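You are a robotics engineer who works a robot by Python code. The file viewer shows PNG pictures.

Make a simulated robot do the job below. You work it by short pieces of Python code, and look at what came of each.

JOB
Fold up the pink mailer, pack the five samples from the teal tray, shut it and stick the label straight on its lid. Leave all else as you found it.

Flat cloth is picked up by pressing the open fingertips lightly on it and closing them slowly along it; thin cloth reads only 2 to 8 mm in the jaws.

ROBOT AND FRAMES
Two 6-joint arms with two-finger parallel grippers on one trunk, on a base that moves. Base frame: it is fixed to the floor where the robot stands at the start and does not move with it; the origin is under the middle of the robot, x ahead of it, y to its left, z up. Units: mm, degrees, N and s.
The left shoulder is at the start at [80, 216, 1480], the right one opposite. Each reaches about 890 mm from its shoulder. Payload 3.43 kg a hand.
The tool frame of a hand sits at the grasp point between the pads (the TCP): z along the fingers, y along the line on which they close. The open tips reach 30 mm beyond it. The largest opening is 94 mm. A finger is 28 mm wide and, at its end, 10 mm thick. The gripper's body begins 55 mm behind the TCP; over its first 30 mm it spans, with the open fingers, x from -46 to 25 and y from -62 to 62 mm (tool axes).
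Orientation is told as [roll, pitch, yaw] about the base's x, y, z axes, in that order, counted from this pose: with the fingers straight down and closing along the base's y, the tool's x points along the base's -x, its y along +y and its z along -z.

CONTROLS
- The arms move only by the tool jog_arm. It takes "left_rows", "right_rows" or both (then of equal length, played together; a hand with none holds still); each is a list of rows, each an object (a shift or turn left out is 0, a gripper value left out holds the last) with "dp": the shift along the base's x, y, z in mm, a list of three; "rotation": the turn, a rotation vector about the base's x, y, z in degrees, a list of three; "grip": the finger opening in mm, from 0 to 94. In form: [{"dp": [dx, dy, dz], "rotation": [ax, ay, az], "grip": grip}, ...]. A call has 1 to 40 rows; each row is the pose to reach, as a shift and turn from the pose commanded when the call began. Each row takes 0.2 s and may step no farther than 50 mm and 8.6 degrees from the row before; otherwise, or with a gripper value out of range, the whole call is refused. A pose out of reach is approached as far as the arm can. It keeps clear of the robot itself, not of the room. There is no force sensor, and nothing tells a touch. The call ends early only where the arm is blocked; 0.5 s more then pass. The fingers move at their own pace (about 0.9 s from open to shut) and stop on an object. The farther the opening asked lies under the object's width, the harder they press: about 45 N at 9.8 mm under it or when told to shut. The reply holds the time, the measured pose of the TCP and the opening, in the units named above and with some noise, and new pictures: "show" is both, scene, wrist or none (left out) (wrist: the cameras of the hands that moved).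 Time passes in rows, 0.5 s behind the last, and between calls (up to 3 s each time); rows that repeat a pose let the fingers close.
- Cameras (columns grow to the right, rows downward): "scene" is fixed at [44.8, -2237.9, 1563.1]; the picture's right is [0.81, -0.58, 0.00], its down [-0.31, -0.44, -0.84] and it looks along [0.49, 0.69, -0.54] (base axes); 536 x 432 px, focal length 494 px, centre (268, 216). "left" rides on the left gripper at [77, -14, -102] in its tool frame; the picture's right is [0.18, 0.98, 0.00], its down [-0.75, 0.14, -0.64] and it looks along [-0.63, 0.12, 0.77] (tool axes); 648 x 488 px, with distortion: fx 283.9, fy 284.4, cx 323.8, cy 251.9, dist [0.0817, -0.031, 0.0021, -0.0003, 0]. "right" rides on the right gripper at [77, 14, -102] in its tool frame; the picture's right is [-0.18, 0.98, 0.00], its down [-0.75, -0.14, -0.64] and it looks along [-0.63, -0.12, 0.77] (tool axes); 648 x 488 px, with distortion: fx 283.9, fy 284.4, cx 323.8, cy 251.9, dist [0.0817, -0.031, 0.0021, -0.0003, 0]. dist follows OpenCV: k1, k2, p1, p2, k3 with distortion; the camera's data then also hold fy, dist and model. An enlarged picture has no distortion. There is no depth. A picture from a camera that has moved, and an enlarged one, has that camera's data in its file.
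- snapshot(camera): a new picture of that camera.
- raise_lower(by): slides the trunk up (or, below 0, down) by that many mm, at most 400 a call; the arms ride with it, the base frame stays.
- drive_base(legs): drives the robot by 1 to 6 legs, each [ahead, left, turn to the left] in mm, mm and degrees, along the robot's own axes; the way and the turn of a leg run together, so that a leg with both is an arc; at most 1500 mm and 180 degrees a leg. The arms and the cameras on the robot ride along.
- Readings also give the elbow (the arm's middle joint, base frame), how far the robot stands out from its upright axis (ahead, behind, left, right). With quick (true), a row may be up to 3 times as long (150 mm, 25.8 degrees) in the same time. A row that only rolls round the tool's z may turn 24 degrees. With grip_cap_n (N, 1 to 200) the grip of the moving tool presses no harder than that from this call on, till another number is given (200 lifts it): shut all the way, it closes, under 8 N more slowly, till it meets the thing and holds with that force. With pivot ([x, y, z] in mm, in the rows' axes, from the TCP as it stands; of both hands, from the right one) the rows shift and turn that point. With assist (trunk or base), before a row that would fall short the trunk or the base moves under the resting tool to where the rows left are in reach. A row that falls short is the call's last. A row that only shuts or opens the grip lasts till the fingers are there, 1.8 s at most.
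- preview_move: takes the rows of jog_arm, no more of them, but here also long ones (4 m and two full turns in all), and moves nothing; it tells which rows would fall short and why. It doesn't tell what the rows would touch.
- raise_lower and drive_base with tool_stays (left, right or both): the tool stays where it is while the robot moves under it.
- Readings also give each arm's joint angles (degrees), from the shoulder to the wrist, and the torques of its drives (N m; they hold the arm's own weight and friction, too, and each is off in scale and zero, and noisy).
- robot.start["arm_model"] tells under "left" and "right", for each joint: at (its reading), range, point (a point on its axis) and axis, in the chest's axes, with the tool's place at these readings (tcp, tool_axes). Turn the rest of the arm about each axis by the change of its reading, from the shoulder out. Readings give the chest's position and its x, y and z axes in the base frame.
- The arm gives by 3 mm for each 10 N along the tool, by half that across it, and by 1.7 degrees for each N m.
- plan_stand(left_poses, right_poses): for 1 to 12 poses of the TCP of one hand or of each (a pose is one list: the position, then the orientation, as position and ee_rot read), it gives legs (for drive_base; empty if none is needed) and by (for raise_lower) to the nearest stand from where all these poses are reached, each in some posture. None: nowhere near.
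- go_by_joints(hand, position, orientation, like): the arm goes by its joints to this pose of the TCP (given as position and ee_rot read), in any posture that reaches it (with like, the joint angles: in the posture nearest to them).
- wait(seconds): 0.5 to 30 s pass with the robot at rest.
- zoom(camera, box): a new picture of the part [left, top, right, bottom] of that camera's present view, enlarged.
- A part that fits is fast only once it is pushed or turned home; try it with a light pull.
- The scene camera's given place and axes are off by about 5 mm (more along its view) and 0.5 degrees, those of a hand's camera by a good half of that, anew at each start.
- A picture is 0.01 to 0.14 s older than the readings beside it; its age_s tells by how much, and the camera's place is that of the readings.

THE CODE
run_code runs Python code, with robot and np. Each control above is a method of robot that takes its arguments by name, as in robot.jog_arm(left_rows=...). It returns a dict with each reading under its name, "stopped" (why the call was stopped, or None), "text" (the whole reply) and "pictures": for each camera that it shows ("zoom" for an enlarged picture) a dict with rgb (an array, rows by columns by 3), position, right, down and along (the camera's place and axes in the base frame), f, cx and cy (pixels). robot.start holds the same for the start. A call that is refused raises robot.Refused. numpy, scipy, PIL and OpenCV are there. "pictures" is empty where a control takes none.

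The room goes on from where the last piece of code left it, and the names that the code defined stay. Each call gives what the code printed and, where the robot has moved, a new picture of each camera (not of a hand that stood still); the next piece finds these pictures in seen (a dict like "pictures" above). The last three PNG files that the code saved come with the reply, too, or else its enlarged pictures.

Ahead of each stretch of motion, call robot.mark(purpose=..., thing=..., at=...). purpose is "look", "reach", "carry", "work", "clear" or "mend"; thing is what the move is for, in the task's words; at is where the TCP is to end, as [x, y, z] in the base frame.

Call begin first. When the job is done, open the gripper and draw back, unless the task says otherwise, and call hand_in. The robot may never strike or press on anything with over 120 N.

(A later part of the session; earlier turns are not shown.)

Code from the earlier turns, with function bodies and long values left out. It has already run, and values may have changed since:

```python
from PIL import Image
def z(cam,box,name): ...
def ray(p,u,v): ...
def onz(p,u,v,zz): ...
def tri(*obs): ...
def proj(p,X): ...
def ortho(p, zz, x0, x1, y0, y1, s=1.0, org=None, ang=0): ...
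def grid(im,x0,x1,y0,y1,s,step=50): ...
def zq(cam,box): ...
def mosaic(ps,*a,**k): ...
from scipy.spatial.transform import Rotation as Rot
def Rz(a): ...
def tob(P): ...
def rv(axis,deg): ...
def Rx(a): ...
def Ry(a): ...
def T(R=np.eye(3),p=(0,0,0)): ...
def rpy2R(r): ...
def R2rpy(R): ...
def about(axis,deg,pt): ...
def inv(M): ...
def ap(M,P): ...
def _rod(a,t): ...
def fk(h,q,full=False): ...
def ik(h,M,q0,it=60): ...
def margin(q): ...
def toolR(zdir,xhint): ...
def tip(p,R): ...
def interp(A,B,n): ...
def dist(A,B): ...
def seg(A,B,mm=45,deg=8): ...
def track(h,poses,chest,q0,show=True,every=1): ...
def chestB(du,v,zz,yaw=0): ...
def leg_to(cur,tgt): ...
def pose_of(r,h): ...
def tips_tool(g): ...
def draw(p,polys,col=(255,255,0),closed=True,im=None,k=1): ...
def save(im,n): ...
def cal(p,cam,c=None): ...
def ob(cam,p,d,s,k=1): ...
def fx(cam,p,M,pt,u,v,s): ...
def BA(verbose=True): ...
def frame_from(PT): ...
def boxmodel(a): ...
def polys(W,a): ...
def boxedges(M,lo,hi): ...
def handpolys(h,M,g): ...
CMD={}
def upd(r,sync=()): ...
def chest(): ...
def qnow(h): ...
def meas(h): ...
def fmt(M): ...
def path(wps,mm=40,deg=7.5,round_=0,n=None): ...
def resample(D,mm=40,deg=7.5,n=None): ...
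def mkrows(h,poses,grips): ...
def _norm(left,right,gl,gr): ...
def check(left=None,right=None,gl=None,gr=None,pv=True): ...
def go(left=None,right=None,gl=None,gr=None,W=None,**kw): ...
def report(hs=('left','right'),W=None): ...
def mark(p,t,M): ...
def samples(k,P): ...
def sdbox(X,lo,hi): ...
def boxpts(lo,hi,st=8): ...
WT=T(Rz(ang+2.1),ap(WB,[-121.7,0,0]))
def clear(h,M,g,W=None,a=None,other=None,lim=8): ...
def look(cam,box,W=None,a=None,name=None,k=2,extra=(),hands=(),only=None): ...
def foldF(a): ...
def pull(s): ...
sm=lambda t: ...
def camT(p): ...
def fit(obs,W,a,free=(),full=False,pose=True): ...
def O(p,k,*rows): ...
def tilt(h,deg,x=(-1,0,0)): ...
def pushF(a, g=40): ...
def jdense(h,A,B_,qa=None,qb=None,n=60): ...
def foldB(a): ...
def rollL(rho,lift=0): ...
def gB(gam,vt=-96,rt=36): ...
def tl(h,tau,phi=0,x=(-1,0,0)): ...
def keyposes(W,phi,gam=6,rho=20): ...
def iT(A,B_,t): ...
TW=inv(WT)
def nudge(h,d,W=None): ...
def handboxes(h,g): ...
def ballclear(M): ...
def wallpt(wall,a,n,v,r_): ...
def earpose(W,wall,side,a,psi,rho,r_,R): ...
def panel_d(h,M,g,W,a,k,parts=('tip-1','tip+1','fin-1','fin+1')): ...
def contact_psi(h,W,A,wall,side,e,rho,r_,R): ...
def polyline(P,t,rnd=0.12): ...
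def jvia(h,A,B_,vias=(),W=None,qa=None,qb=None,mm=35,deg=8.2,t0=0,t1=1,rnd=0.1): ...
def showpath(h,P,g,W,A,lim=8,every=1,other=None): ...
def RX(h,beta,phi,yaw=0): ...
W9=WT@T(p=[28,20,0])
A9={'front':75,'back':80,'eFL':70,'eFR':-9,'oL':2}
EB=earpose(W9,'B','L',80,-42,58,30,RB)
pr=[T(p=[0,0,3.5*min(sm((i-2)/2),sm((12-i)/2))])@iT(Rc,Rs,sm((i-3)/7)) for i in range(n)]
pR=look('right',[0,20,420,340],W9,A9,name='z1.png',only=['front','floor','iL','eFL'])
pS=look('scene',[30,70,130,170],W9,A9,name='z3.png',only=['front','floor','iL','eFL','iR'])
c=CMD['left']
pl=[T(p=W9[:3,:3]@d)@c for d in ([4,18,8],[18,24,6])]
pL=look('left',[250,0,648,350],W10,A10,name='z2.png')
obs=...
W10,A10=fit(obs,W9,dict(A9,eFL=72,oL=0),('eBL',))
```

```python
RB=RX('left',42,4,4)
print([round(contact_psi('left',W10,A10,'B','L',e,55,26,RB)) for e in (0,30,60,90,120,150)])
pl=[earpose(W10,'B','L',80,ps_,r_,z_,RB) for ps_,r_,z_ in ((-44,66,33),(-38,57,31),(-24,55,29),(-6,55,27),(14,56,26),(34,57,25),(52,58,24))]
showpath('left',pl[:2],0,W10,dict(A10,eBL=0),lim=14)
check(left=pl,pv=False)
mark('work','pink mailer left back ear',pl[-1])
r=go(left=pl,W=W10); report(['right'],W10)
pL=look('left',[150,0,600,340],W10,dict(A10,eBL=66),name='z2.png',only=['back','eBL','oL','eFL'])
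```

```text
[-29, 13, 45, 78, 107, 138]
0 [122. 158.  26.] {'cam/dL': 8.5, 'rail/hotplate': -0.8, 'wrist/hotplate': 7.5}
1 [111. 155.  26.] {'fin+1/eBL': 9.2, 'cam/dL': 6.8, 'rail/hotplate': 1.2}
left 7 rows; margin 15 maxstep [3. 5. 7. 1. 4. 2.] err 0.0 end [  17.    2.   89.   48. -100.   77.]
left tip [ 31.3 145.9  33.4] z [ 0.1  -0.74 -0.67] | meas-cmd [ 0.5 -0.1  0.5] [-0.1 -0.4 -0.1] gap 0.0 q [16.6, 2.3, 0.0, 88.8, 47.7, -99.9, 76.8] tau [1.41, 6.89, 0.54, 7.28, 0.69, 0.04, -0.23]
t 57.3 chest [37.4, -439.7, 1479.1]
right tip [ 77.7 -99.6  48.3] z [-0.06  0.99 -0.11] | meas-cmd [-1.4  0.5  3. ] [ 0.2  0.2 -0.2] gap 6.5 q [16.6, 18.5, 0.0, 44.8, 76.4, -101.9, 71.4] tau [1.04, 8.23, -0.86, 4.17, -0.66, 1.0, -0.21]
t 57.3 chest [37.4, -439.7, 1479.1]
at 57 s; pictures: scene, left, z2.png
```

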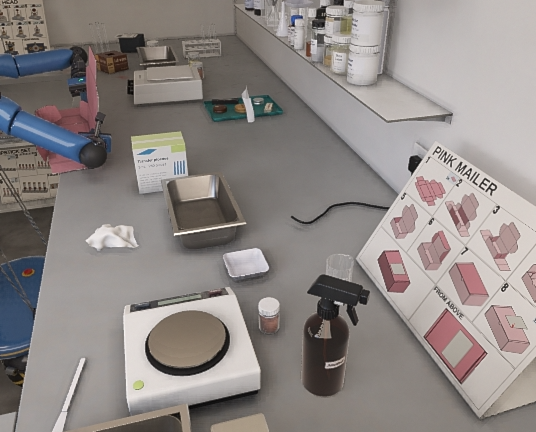

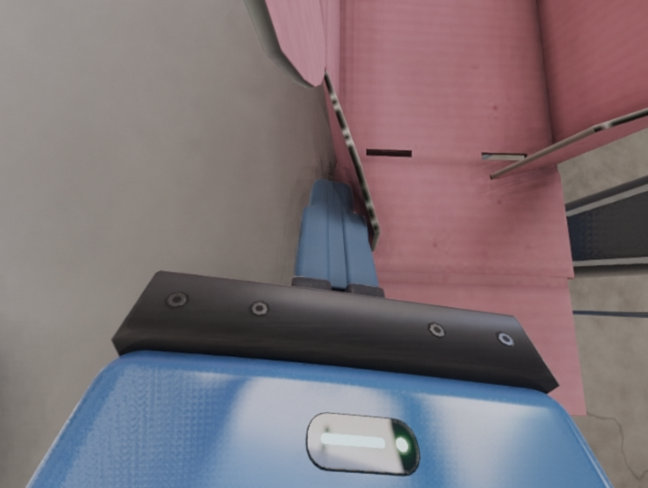

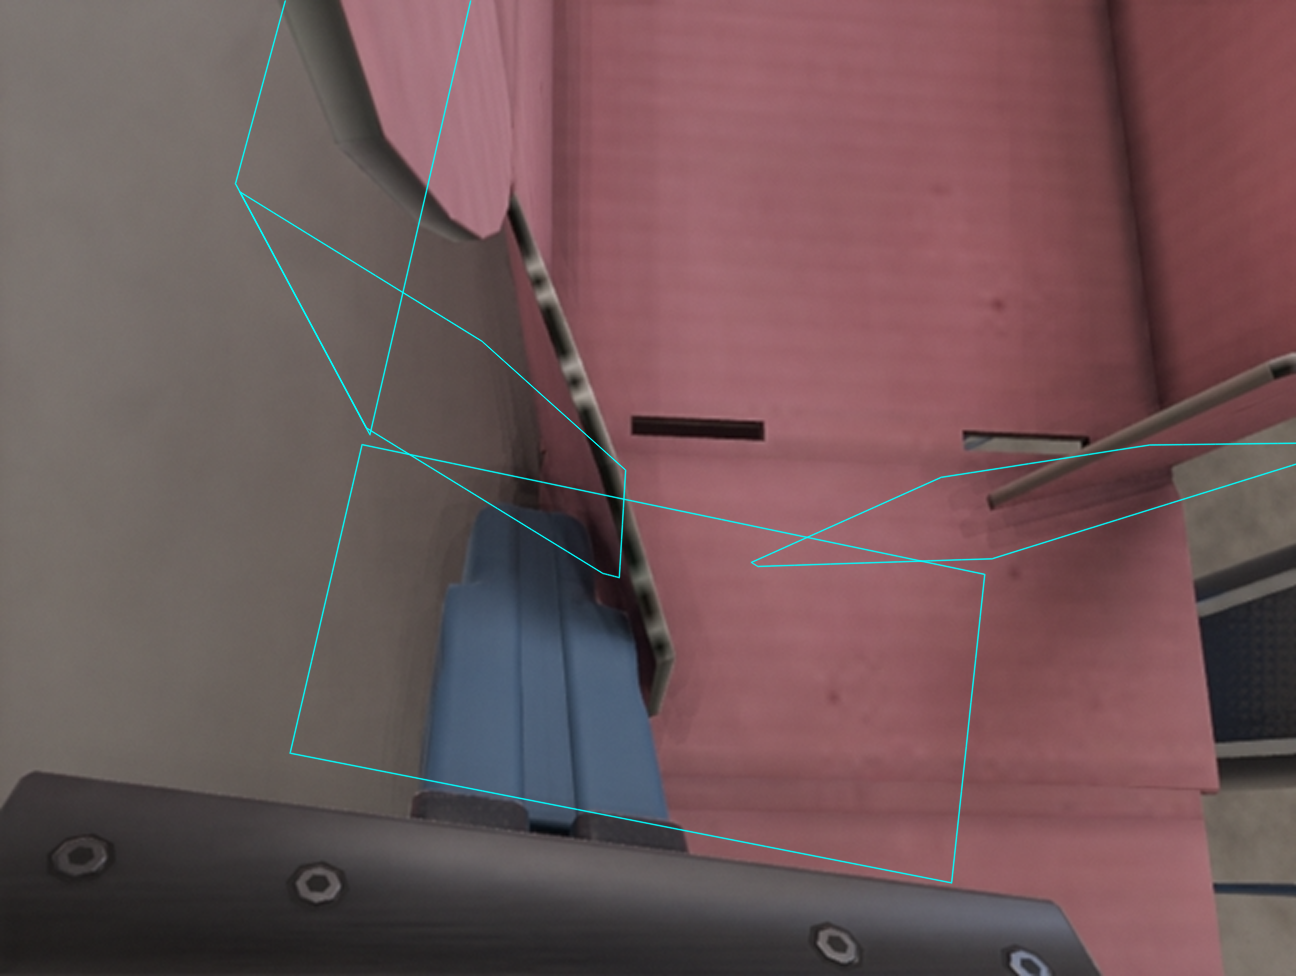

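```python
obs=O(pL,2,(632,425,'floor',(52.5,106.3)),(764,431,'floor',(23,106.3)),(963,440,'floor',(-23,106.3)),(1217,790,'oL',(-72.7,184)),(993,503,'eFL',(-78,177,1.35)),(665,660,'eBL',(125,177,1.35)),(512,197,'eBL',(141,110.3,1.35)))
W11,A11=fit(obs,W10,dict(A10,eBL=20),('eBL',))
print('bench',(TW@W11)[:3,3],np.degrees(np.arctan2((TW@W11)[1,0],(TW@W11)[0,0])))
print('R tip in box',ap(inv(W11)@meas('right'),[0,0,30]),(inv(W11)@meas('right'))[:3,2], 'L tip',ap(inv(W11)@meas('left'),[0,0,30]))
p2=look('right',[270,130,400,300],name='z1.png')
p3=look('scene',[110,55,220,125],name='z3.png')
```

```text
shift [-23.4  -18.53   9.42   0.     0.     0.  ] {'eBL': np.float64(17.2)} res mm [3.  1.7 0.5 6.4 3.1 0.5 5.4]
bench [ 7.18 11.33  0.  ] 6.73976170741583
R tip in box [ 86.49 -96.51  48.27] [ 0.1   0.99 -0.11] L tip [ 80.81 153.23  33.42]
at 57 s; pictures: z1.png, z3.png
```

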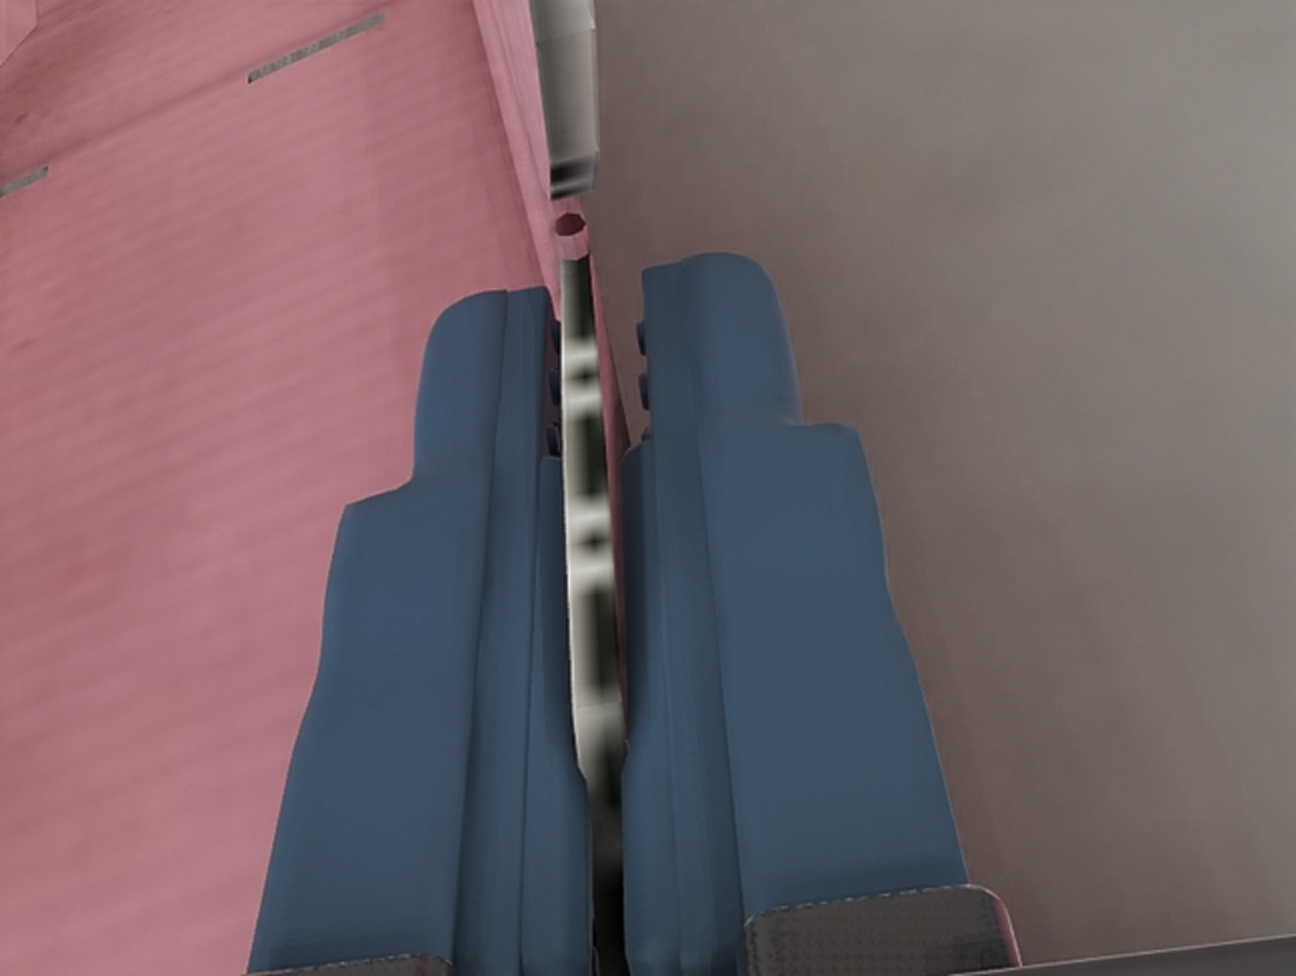

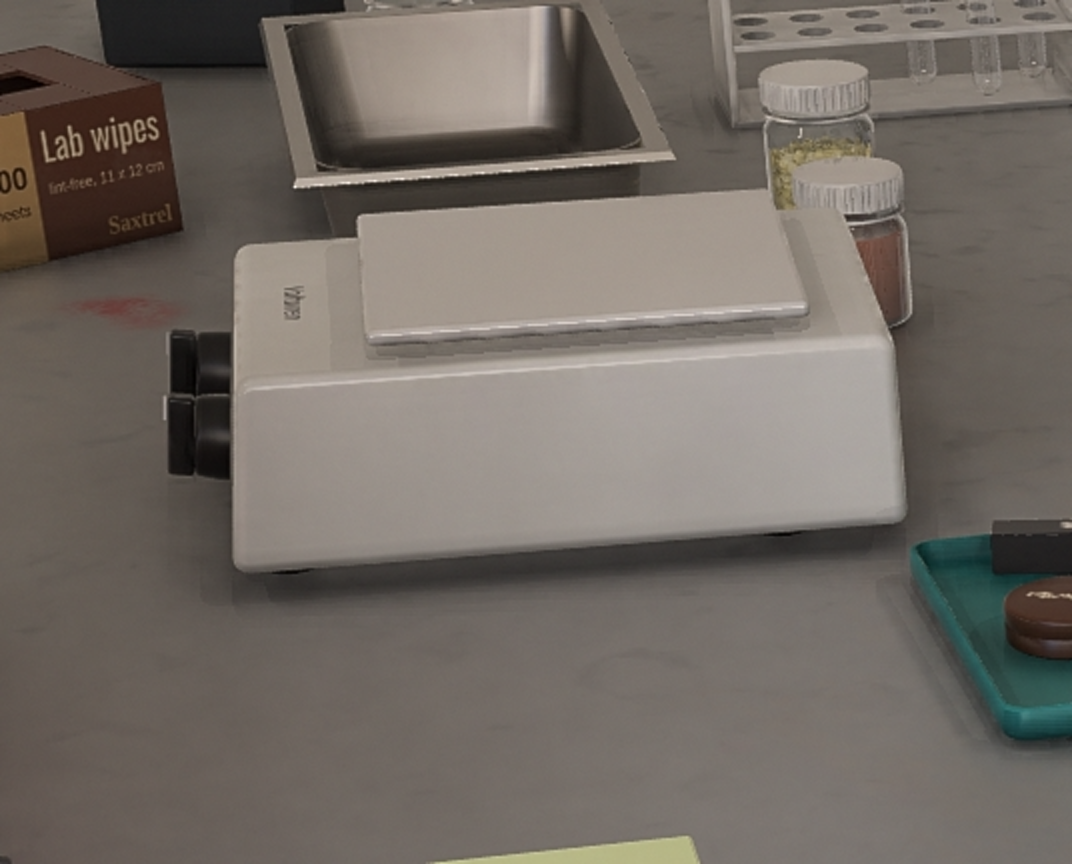

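```python
Rc=CMD['right']; hp_=ap(Rc,[0,0,18])
Rn=T(p=WT[:3,:3]@[4,0,0])@about([0,0,1],-9,hp_)@Rc
pr=interp(Rc,Rn,4)
pl=interp(CMD['left'],T(p=WT[:3,:3]@[0,-6,0])@CMD['left'],4)
check(left=pl,right=pr,pv=False); print(ballclear(Rn))
mark('work','pink mailer left back ear',pl[-1])
r=go(left=pl,right=pr,W=W9)
pL=look('left',[150,0,600,340],W9,dict(A10,eBL=66),name='z2.png',only=['back','eBL','oL','eFL'])
```

```text
left 4 rows; margin 15 maxstep [0. 0. 0. 0. 0. 0.] err 0.0 end [ 16.   2.  89.  48. -99.  78.]
right 4 rows; margin 15 maxstep [0. 2. 3. 1. 2. 1.] err 0.0 end [ 17.  12.  54.  80. -95.  75.]
{'bench': 26.2, 'hotplate': 572.1, 'pipettes': 99.6}
left tip [ 41.  147.7  35.3] z [ 0.07 -0.74 -0.67] | meas-cmd [0.  0.6 2.4] [-0.1 -0.4 -0.1] gap 0.0 q [15.8, 1.8, 0.0, 89.5, 47.9, -99.4, 77.6] tau [1.16, 5.46, 0.36, 7.03, 0.62, -0.23, -0.26]
right tip [ 79.  -95.1  47.7] z [ 0.11  0.99 -0.13] | meas-cmd [-3.7 -0.2  2.9] [-0.7  0.5  1.5] gap 6.6 q [17.4, 12.4, 0.0, 54.6, 79.0, -96.7, 76.2] tau [1.62, 9.65, -0.92, 5.45, 0.82, 2.43, -0.19]
t 58.6 chest [37.2, -437.7, 1479.9]
at 59 s; pictures: scene, right, left, z2.png
```

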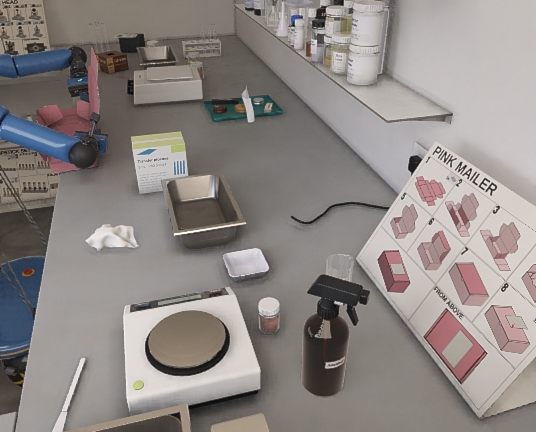

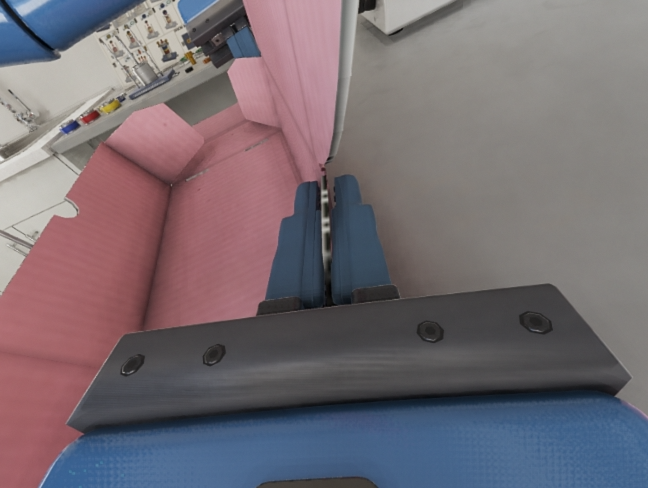

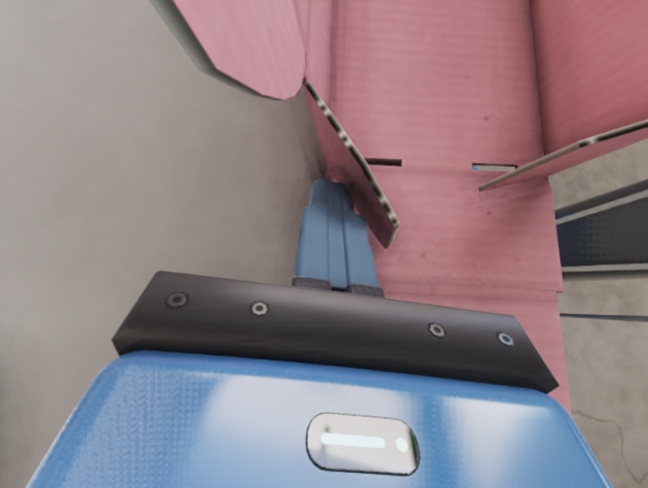

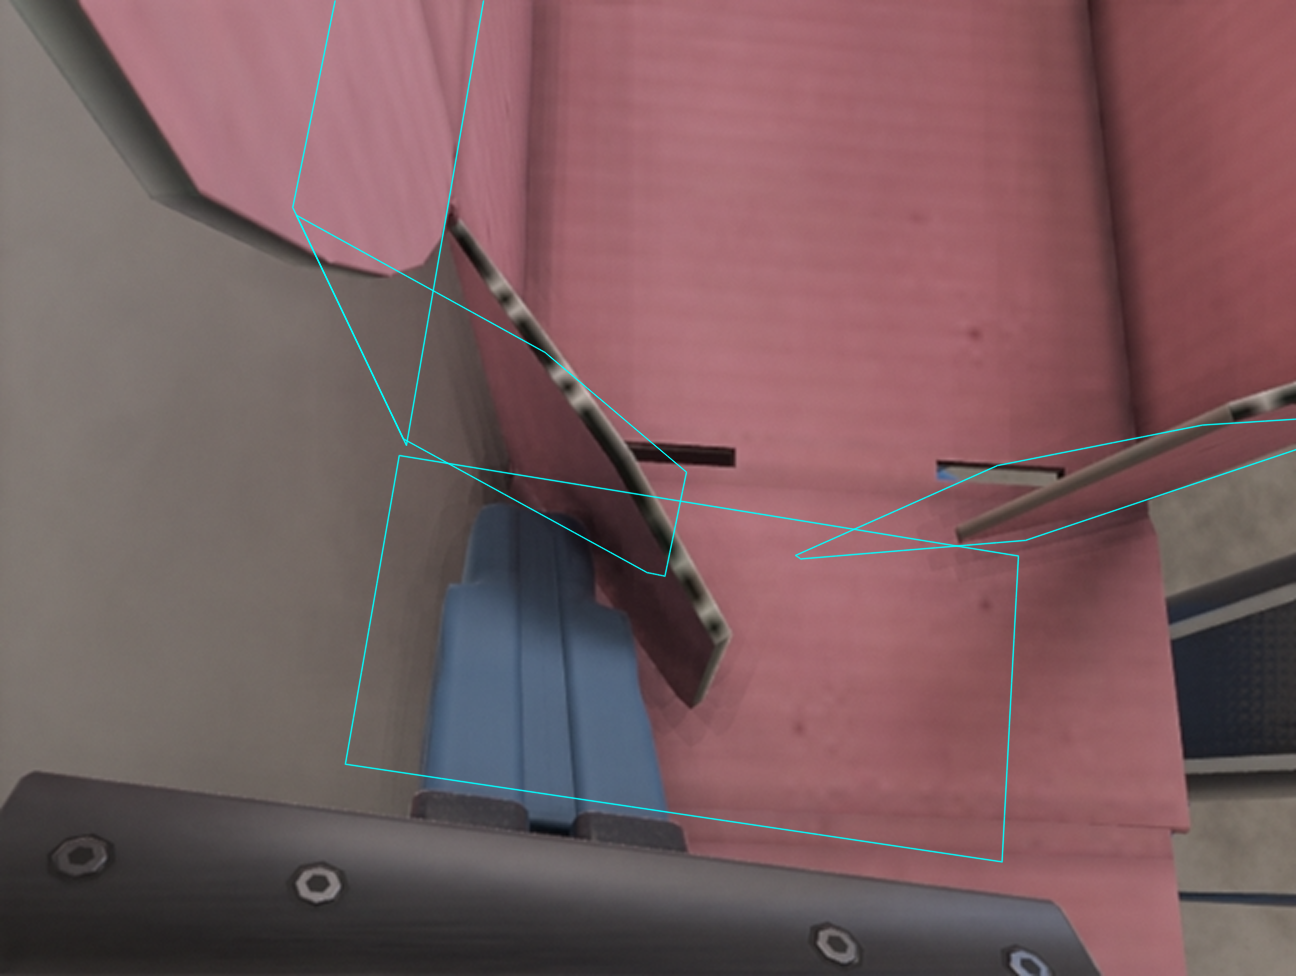

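```python
pR=look('right',[0,0,420,340],name='z1.png')
obs=O(pL,2,(735,457,'floor',(23,106.3)),(937,470,'floor',(-23,106.3)),(1064,477,'floor',(-52.5,106.3)),(1188,830,'oL',(-72.7,184)),(960,535,'eFL',(-78,177,1.35)),(727,637,'eBL',(125,177,1.35)),(455,218,'eBL',(141,110.3,1.35)),(695,700,'eBL',(78,177,1.35)))
W11,A11=fit(obs,W10,dict(A10,eBL=30),('eBL','back'),full=True)
print('bench',(TW@W11)[:3,3],Rot.from_matrix((TW@W11)[:3,:3]).as_euler('xyz',degrees=True))
print('R tip in box',ap(inv(W11)@meas('right'),[0,0,30]),(inv(W11)@meas('right'))[:3,2], 'L tip',ap(inv(W11)@meas('left'),[0,0,30]))
```

```text
shift [-16.01 -12.42   8.72   2.01  -0.62   4.5 ] {'eBL': np.float64(34.5), 'back': np.float64(78.4)} res mm [0.5 0.4 0.5 0.3 1.4 0.1 0.4 1.1]
bench [14.85 17.09  4.5 ] [ 2.01 -0.62  6.02]
R tip in box [ 82.38 -99.83  45.79] [ 0.21  0.96 -0.16] L tip [ 69.99 145.05  24.99]
at 59 s; pictures: z1.png
```

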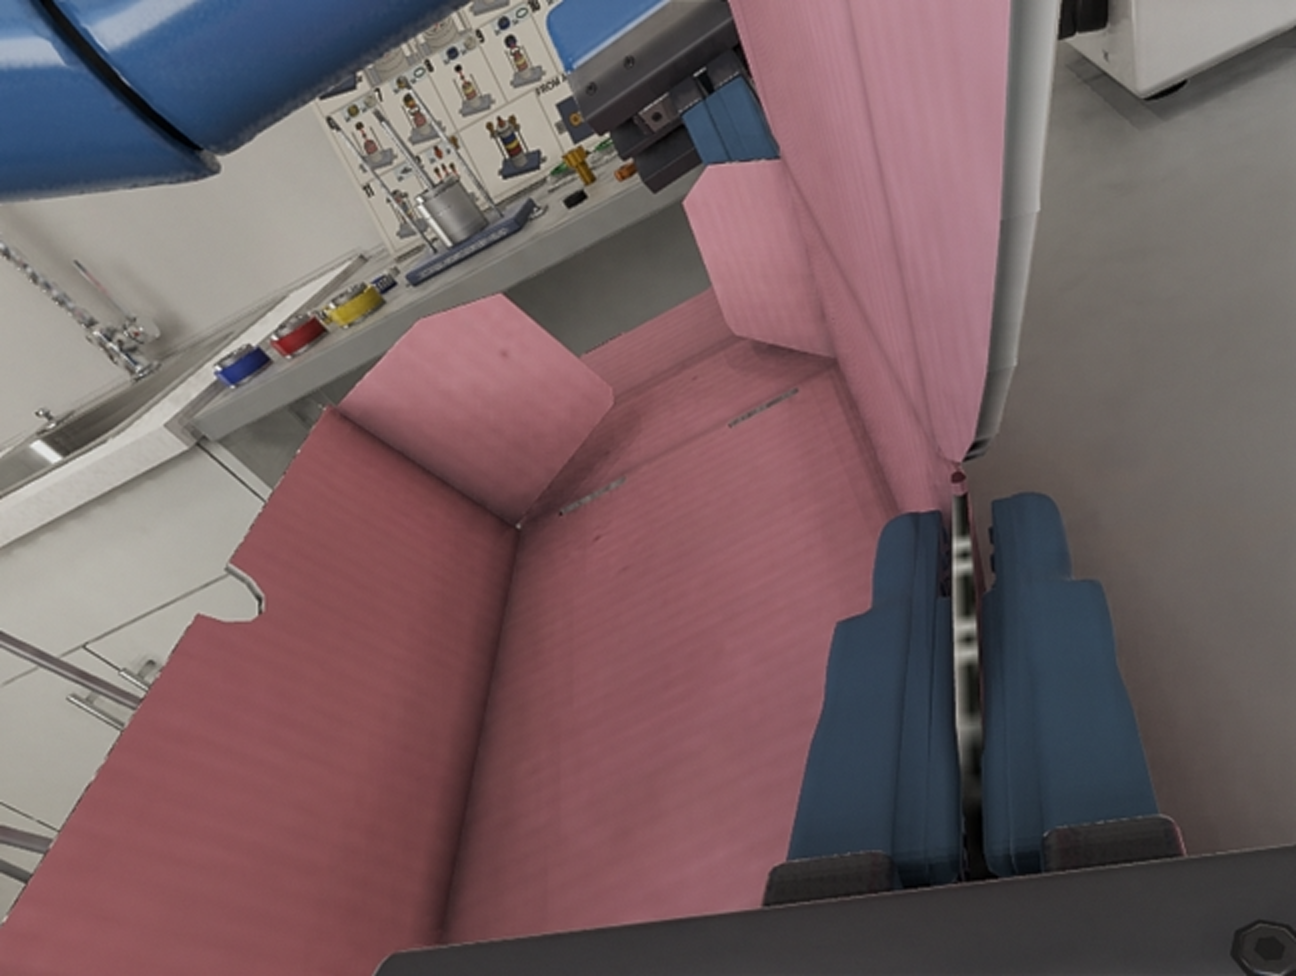

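```python
W11=WT@T(Rz(6.0),[14.8,17.1,2.0]); RBw=CMD['left'][:3,:3]
def ep(W,ps_,r_,z_,R=None,a=80,wall='B',side='L'):
    M=earpose(W,wall,side,a,ps_,r_,z_,np.eye(3)); return tip(ap(M,[0,0,30]),RBw if R is None else R)
pl=[ep(W11,ps_,r_,z_) for ps_,r_,z_ in ((20,46,26),(36,52,24),(52,52,22),(66,50,21))]
print([np.round(ap(inv(W11)@M,[0,0,30])) for M in [CMD['left']]+pl])
r=go(left=pl,W=W9); report(['right'],W9)
pL=look('left',[150,0,600,340],W9,dict(A10,eBL=80),name='z2.png',only=['back','eBL','oL','eFL'])
```

```text
[array([ 69., 144.,  31.]), array([ 61., 154.,  30.]), array([ 46., 152.,  30.]), array([ 35., 142.,  30.]), array([ 30., 131.,  30.])]
left tip [  3.8 130.1  32. ] z [ 0.07 -0.74 -0.67] | meas-cmd [ 0.5 -0.   0. ] [-0.1 -0.4  0.1] gap 0.0 q [15.0, -4.8, 0.0, 96.3, 47.9, -99.0, 78.3] tau [1.87, 6.05, -0.06, 6.86, 0.75, -0.05, -0.27]
t 60.2 chest [38.3, -438.7, 1480.4]
right tip [ 79.6 -93.9  47.4] z [ 0.12  0.99 -0.12] | meas-cmd [-3.4  1.1  2.2] [0.1 0.4 0.8] gap 6.6 q [17.5, 12.3, 0.0, 54.2, 80.0, -96.2, 76.1] tau [0.53, 8.81, -0.94, 5.2, 0.42, 1.31, -0.25]
t 60.2 chest [38.3, -438.7, 1480.4]
at 60 s; pictures: scene, right, left, z2.png
```

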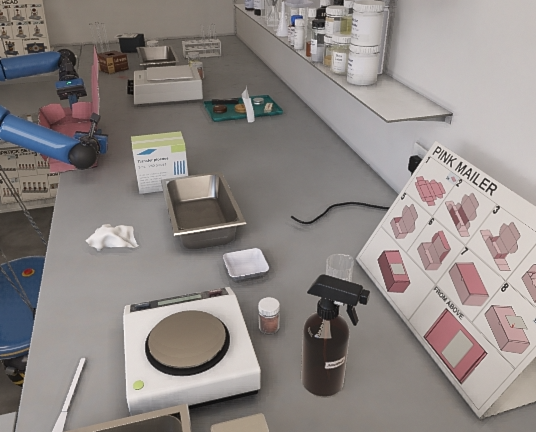

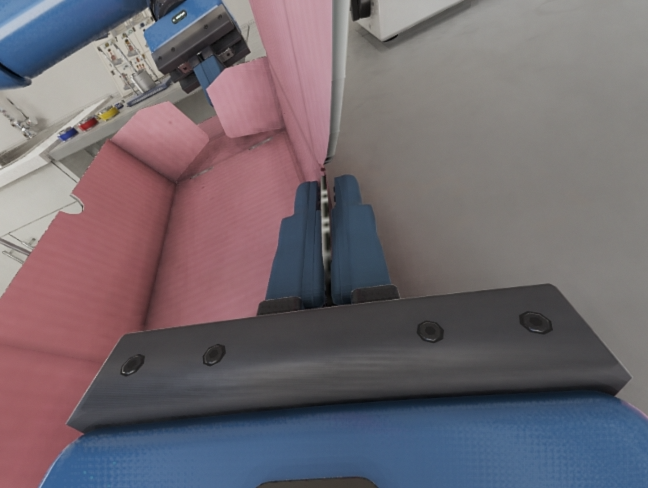

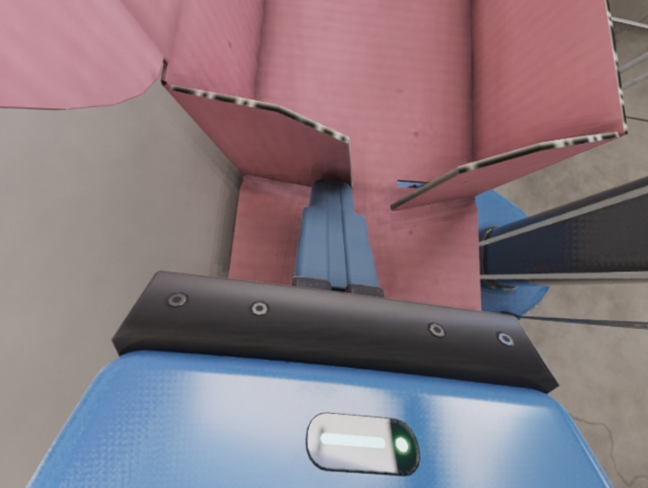

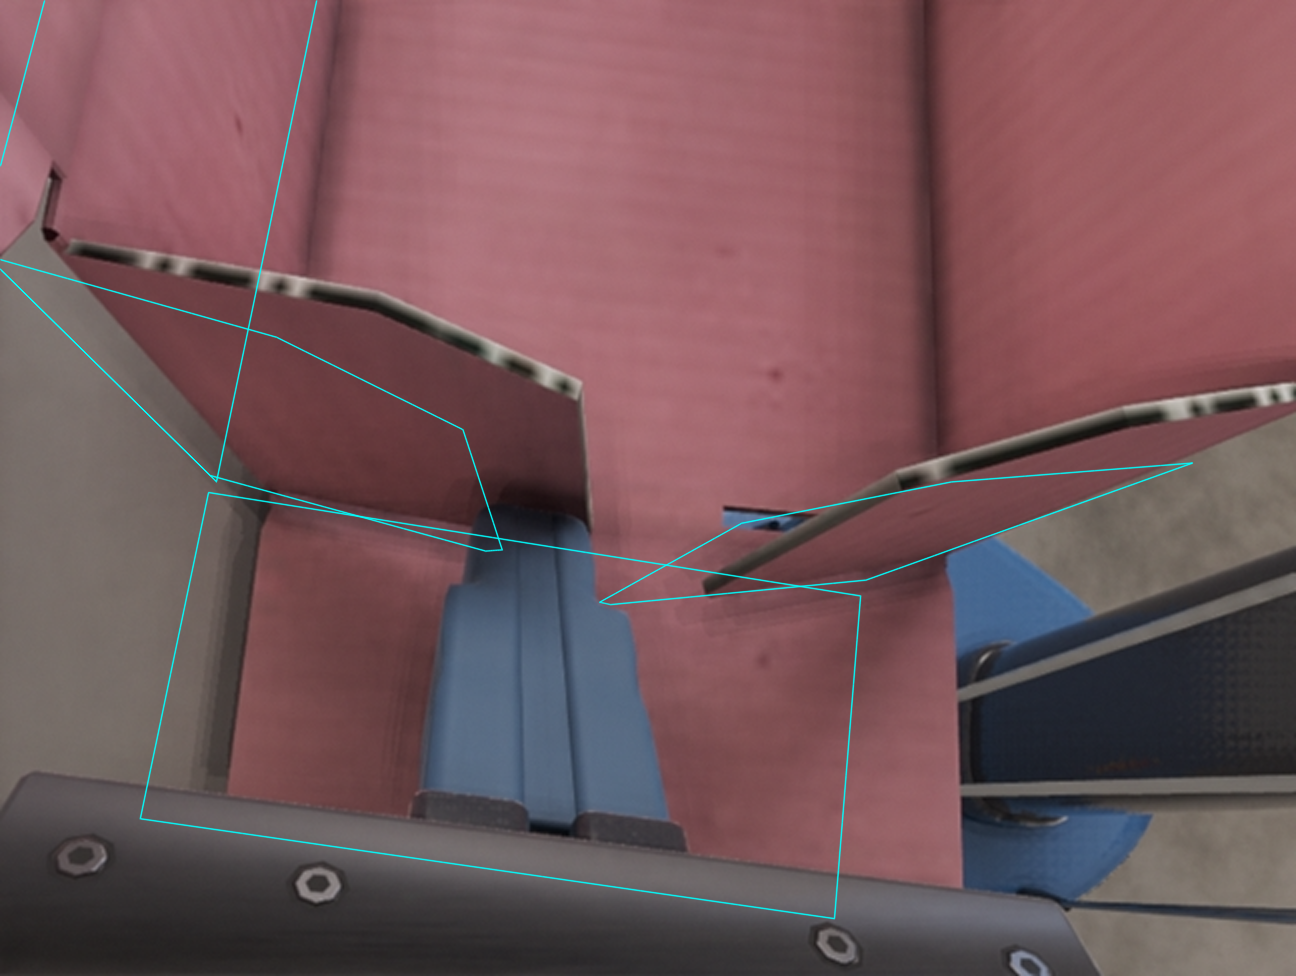

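```python
obs=O(pL,2,(724,518,'floor',(-23,106.3)),(706,587,'eFL',(-78,177,1.35)),(900,478,'eFL',(-125,177,1.35)),(578,390,'eBL',(125,177,1.35)),(378,300,'eBL',(138,153,1.35)),(50,234,'back',(142.5,110.3,1.35)),(272,500,'floor',(72.5,111.5)),(945,560,'floor',(-72.5,111.5)))
W12,A12=fit(obs,W11,dict(A10,eBL=82),('eBL','back'))
print('bench',(TW@W12)[:3,3],Rot.from_matrix((TW@W12)[:3,:3]).as_euler('xyz',degrees=True))
Rb=inv(W12[:3,:3])@RBw
print([round(contact_psi('left',W12,A12,'B','L',e,56,22,Rb)) for e in (90,120,143)])
pl=[ep(W12,ps_,r_,22) for ps_,r_ in ((82,52),(98,53),(114,55),(126,56),(132,56))]
print([np.round(ap(inv(W12)@M,[0,0,30])) for M in [CMD['left']]+pl])
showpath('left',pl[-3:],0,W12,dict(A12,eBL=143),lim=10)
```

```text
shift [ 2.16 -2.33 -2.85 -0.   -0.   -0.  ] {'eBL': np.float64(82.0), 'back': np.float64(76.1)} res mm [1.6 1.6 4.1 2.2 1.2 4.8 4.5 0.7]
bench [17.19 15.01  2.  ] [0.   0.   3.15]
[79, 108, 133]
[array([ 21., 134.,  30.]), array([ 25., 118.,  32.]), array([ 24., 103.,  32.]), array([26., 88., 32.]), array([31., 77., 31.]), array([34., 73., 30.])]
0 [26. 88. 32.] {'rail/dL': 9.0}
1 [31. 77. 31.] {'tip-1/eBL': 5.8, 'rail/dL': 2.1}
2 [34. 73. 30.] {'tip-1/eBL': 0.2, 'fin-1/eBL': 8.3, 'tip+1/eBL': 7.7, 'rail/dL': -2.0}
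at 60 s; pictures: none, as the robot has not moved
```

```python
R2=W12[:3,:3]@Ry(-10)@Rb
pl=[ep(W12,ps_,r_,22,iT(T(RBw),T(R2),t)[:3,:3]) for ps_,r_,t in ((82,52,.3),(98,53,.6),(114,55,.9),(126,56,1),(132,56,1))]
cs=[{k:v for k,v in clear('left',M,0,W12,dict(A12,eBL=143),lim=6).items() if 'eBL' not in k} for M in pl]; print(cs)
if min([9]+[v for c in cs for v in c.values()])>1:
    r=go(left=pl,W=W12); report(['right'],W12)
    pL=look('left',[100,0,550,340],W12,dict(A12,eBL=143),name='z2.png',only=['back','eBL','oL','eFL'])
```

```text
[{}, {}, {}, {}, {'rail/eFL': 5.4}]
left tip [35.5 73.9 30.3] z [ 0.14 -0.74 -0.65] | meas-cmd [1.2 1.  0.1] [ 0.  -0.  -0.2] gap 0.0 q [4.0, -7.8, 0.0, 98.8, 48.7, -84.0, 78.0] tau [1.68, 4.5, 0.37, 7.36, 0.75, 0.35, -0.23]
t 61.6 chest [38.7, -438.5, 1480.4]
right tip [ 88.9 -93.5  45.5] z [ 0.18  0.98 -0.12] | meas-cmd [-0.2  1.5  2.4] [-0.   0.4  0.2] gap 6.4 q [17.5, 12.0, 0.0, 54.7, 80.1, -95.7, 76.1] tau [0.53, 7.42, -0.93, 5.13, 0.1, 0.69, -0.27]
t 61.6 chest [38.7, -438.5, 1480.4]
at 62 s; pictures: scene, left, z2.png
```

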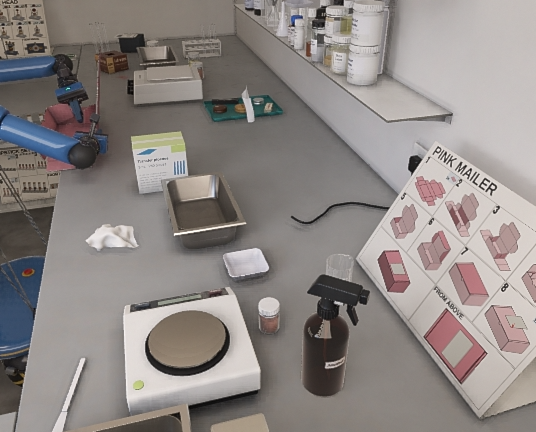

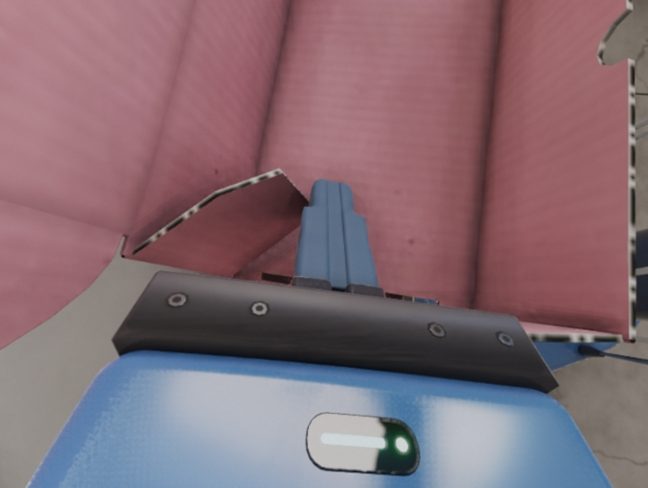

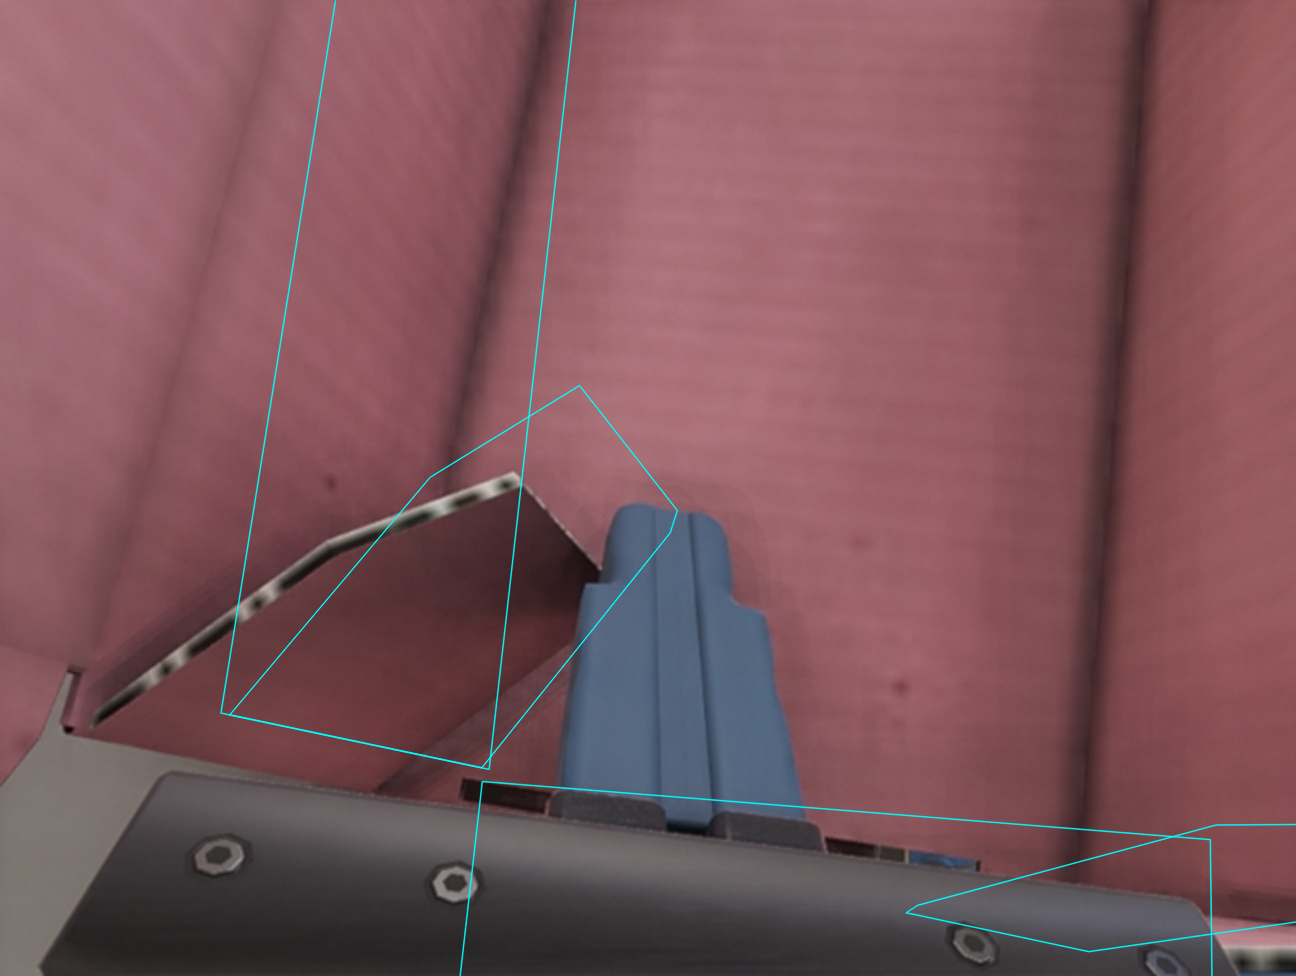

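```python
pR=look('right',[0,0,420,340],name='z1.png')
obs=O(pL,2,(462,788,'floor',(52.5,106.3)),(979,866,'floor',(-52.5,106.3)),(516,478,'eBL',(125,177,1.35)),(330,547,'eBL',(138,153,1.35)),(70,729,'back',(142.5,110.3,1.35)))
```

```text
at 62 s; pictures: z1.png
```

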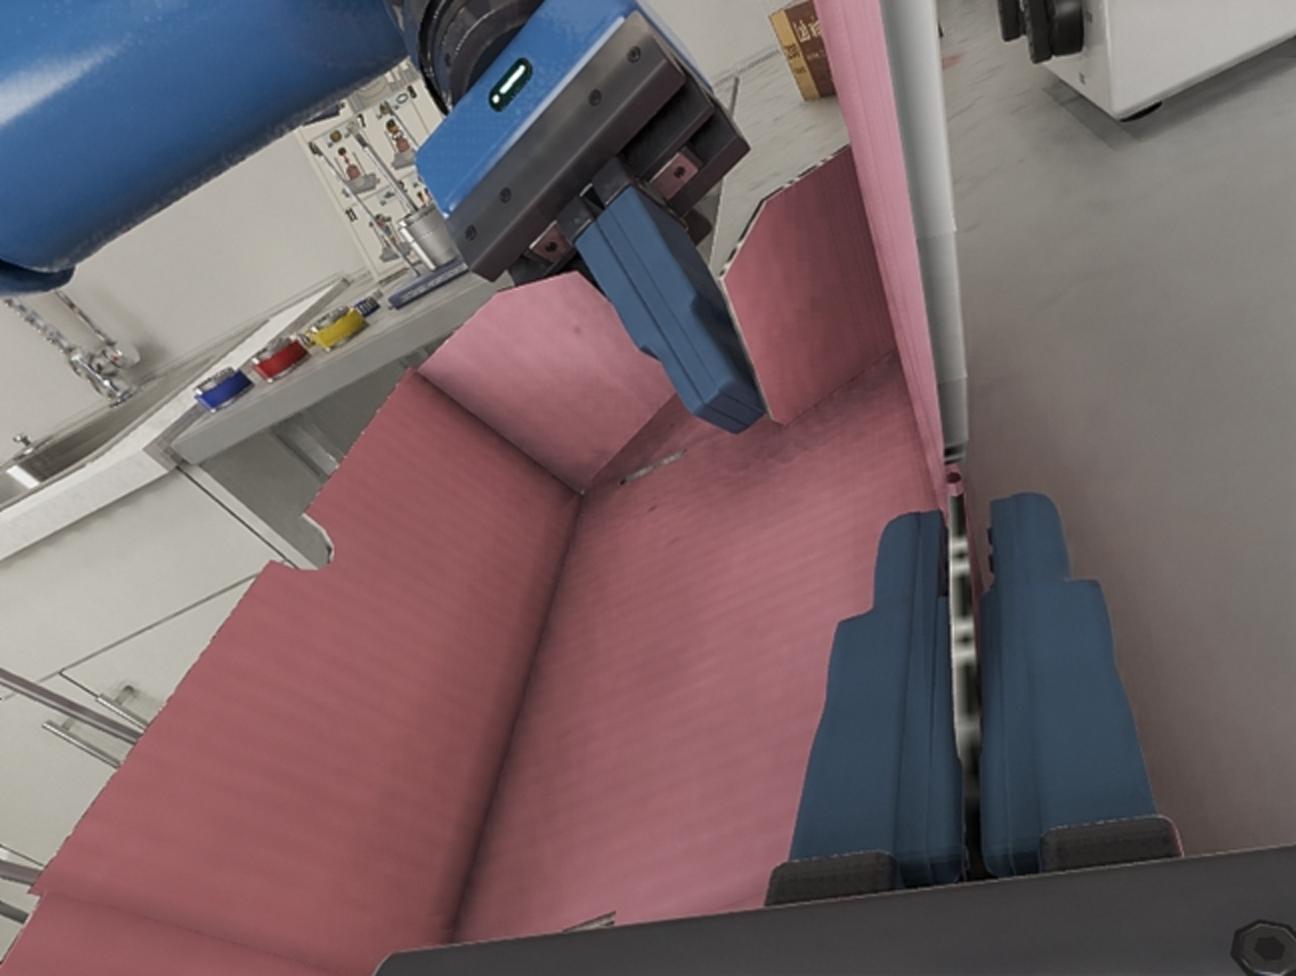

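```python
obs+=O(pR,2,(621,483,'floor',(-52.5,106.3)),(685,453,'floor',(-23,106.3)),(412,369,'front',(-142.5,110.3,1.35)),(31,890,'front',(-142.5,-110.3,1.35)),(722,277,'eBL',(125,177,1.35)),(773,420,'eBL',(78,177,1.35)),(613,917,'floor',(-23,-106.3)))
W13,A13=fit(obs,W12,dict(A12,eBL=125,back=79),('eBL','back','front'),full=True)
print('bench',(TW@W13)[:3,3],Rot.from_matrix((TW@W13)[:3,:3]).as_euler('xyz',degrees=True))
def flat(W):
    D=TW@W; return WT@T(Rz(np.degrees(np.arctan2(D[1,0],D[0,0]))),[D[0,3],D[1,3],0])
W13=flat(W13); print('L tip',ap(inv(W13)@meas('left'),[0,0,30]))
Rb=inv(W13[:3,:3])@CMD['left'][:3,:3]
print([round(contact_psi('left',W13,A13,'B','L',e,50,22,Rb)) for e in (125,143)])
```

```text
shift [15.2  12.57 -4.04  0.71 -1.24  1.46] {'eBL': np.float64(134.3), 'back': np.float64(79.5), 'front': np.float64(76.3)} res mm [0.3 0.9 0.2 0.8 1.7 0.9 0.5 1.4 1.6 1.5 1.5 1.8]
bench [31.67 28.4   3.46] [ 0.71 -1.24 -0.91]
L tip [15.88 62.58 32.28]
[113, 131]
at 62 s; pictures: none, as the robot has not moved
```

```python
p1=look('left',[0,0,648,488],W13,A13,'a_left')
p2=look('right',[0,0,648,488],W13,A13,'a_right')
p3=robot.snapshot(camera='scene')['pictures']['scene']
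from PIL import Image
Image.fromarray(p3['rgb']).resize((1072,864)).save('a_scene.png')
report(W=W13)
```

```text
Traceback (most recent call last):
  File "code82", line 1, in <module>
    p1=look('left',[0,0,648,488],W13,A13,'a_left')
  File "code23", line 11, in look
    if name: save(im,name)
             ~~~~^^^^^^^^^
  File "code15", line 14, in save
    def save(im,n): Image.fromarray(im).save(n)
                    ~~~~~~~~~~~~~~~~~~~~~~~~^^^
ValueError: unknown file extension:
at 62 s; pictures: 199_zoom.png
```

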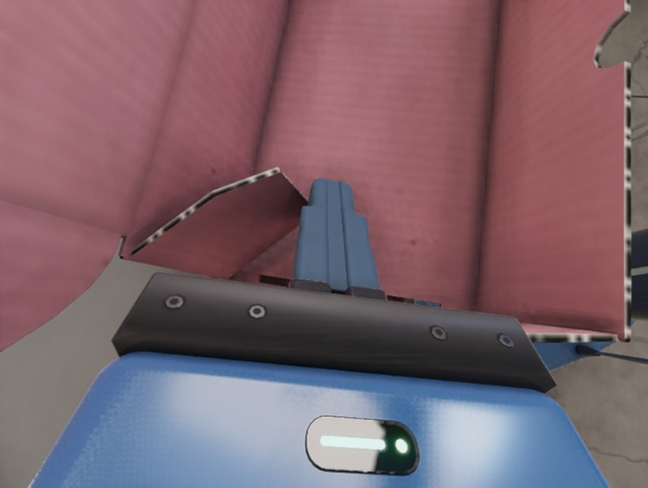

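```python
p1=look('left',[0,0,648,488],W13,A13,'a_left.png')
p2=look('right',[0,0,648,488],W13,A13,'a_right.png')
p3=robot.snapshot(camera='scene')['pictures']['scene']
from PIL import Image
Image.fromarray(p3['rgb']).resize((1072,864)).save('a_scene.png')
report(W=W13)
```

```text
left tip [15.9 62.6 32.3] z [ 0.19 -0.73 -0.65] | meas-cmd [1.1 1.1 0.1] [ 0.  -0.  -0.2] gap 0.0 q [4.0, -7.8, 0.0, 98.8, 48.7, -84.0, 78.0] tau [1.68, 4.5, 0.37, 7.36, 0.75, 0.35, -0.23]
right tip [  81.  -100.6   47.5] z [ 0.12  0.99 -0.12] | meas-cmd [-0.3  1.5  2.4] [-0.1  0.4  0.2] gap 6.4 q [17.5, 12.0, 0.0, 54.7, 80.1, -95.7, 76.1] tau [0.53, 7.42, -0.93, 5.13, 0.1, 0.69, -0.27]
t 61.6 chest [38.7, -438.5, 1480.4]
at 62 s; pictures: a_left.png, a_right.png, a_scene.png
```

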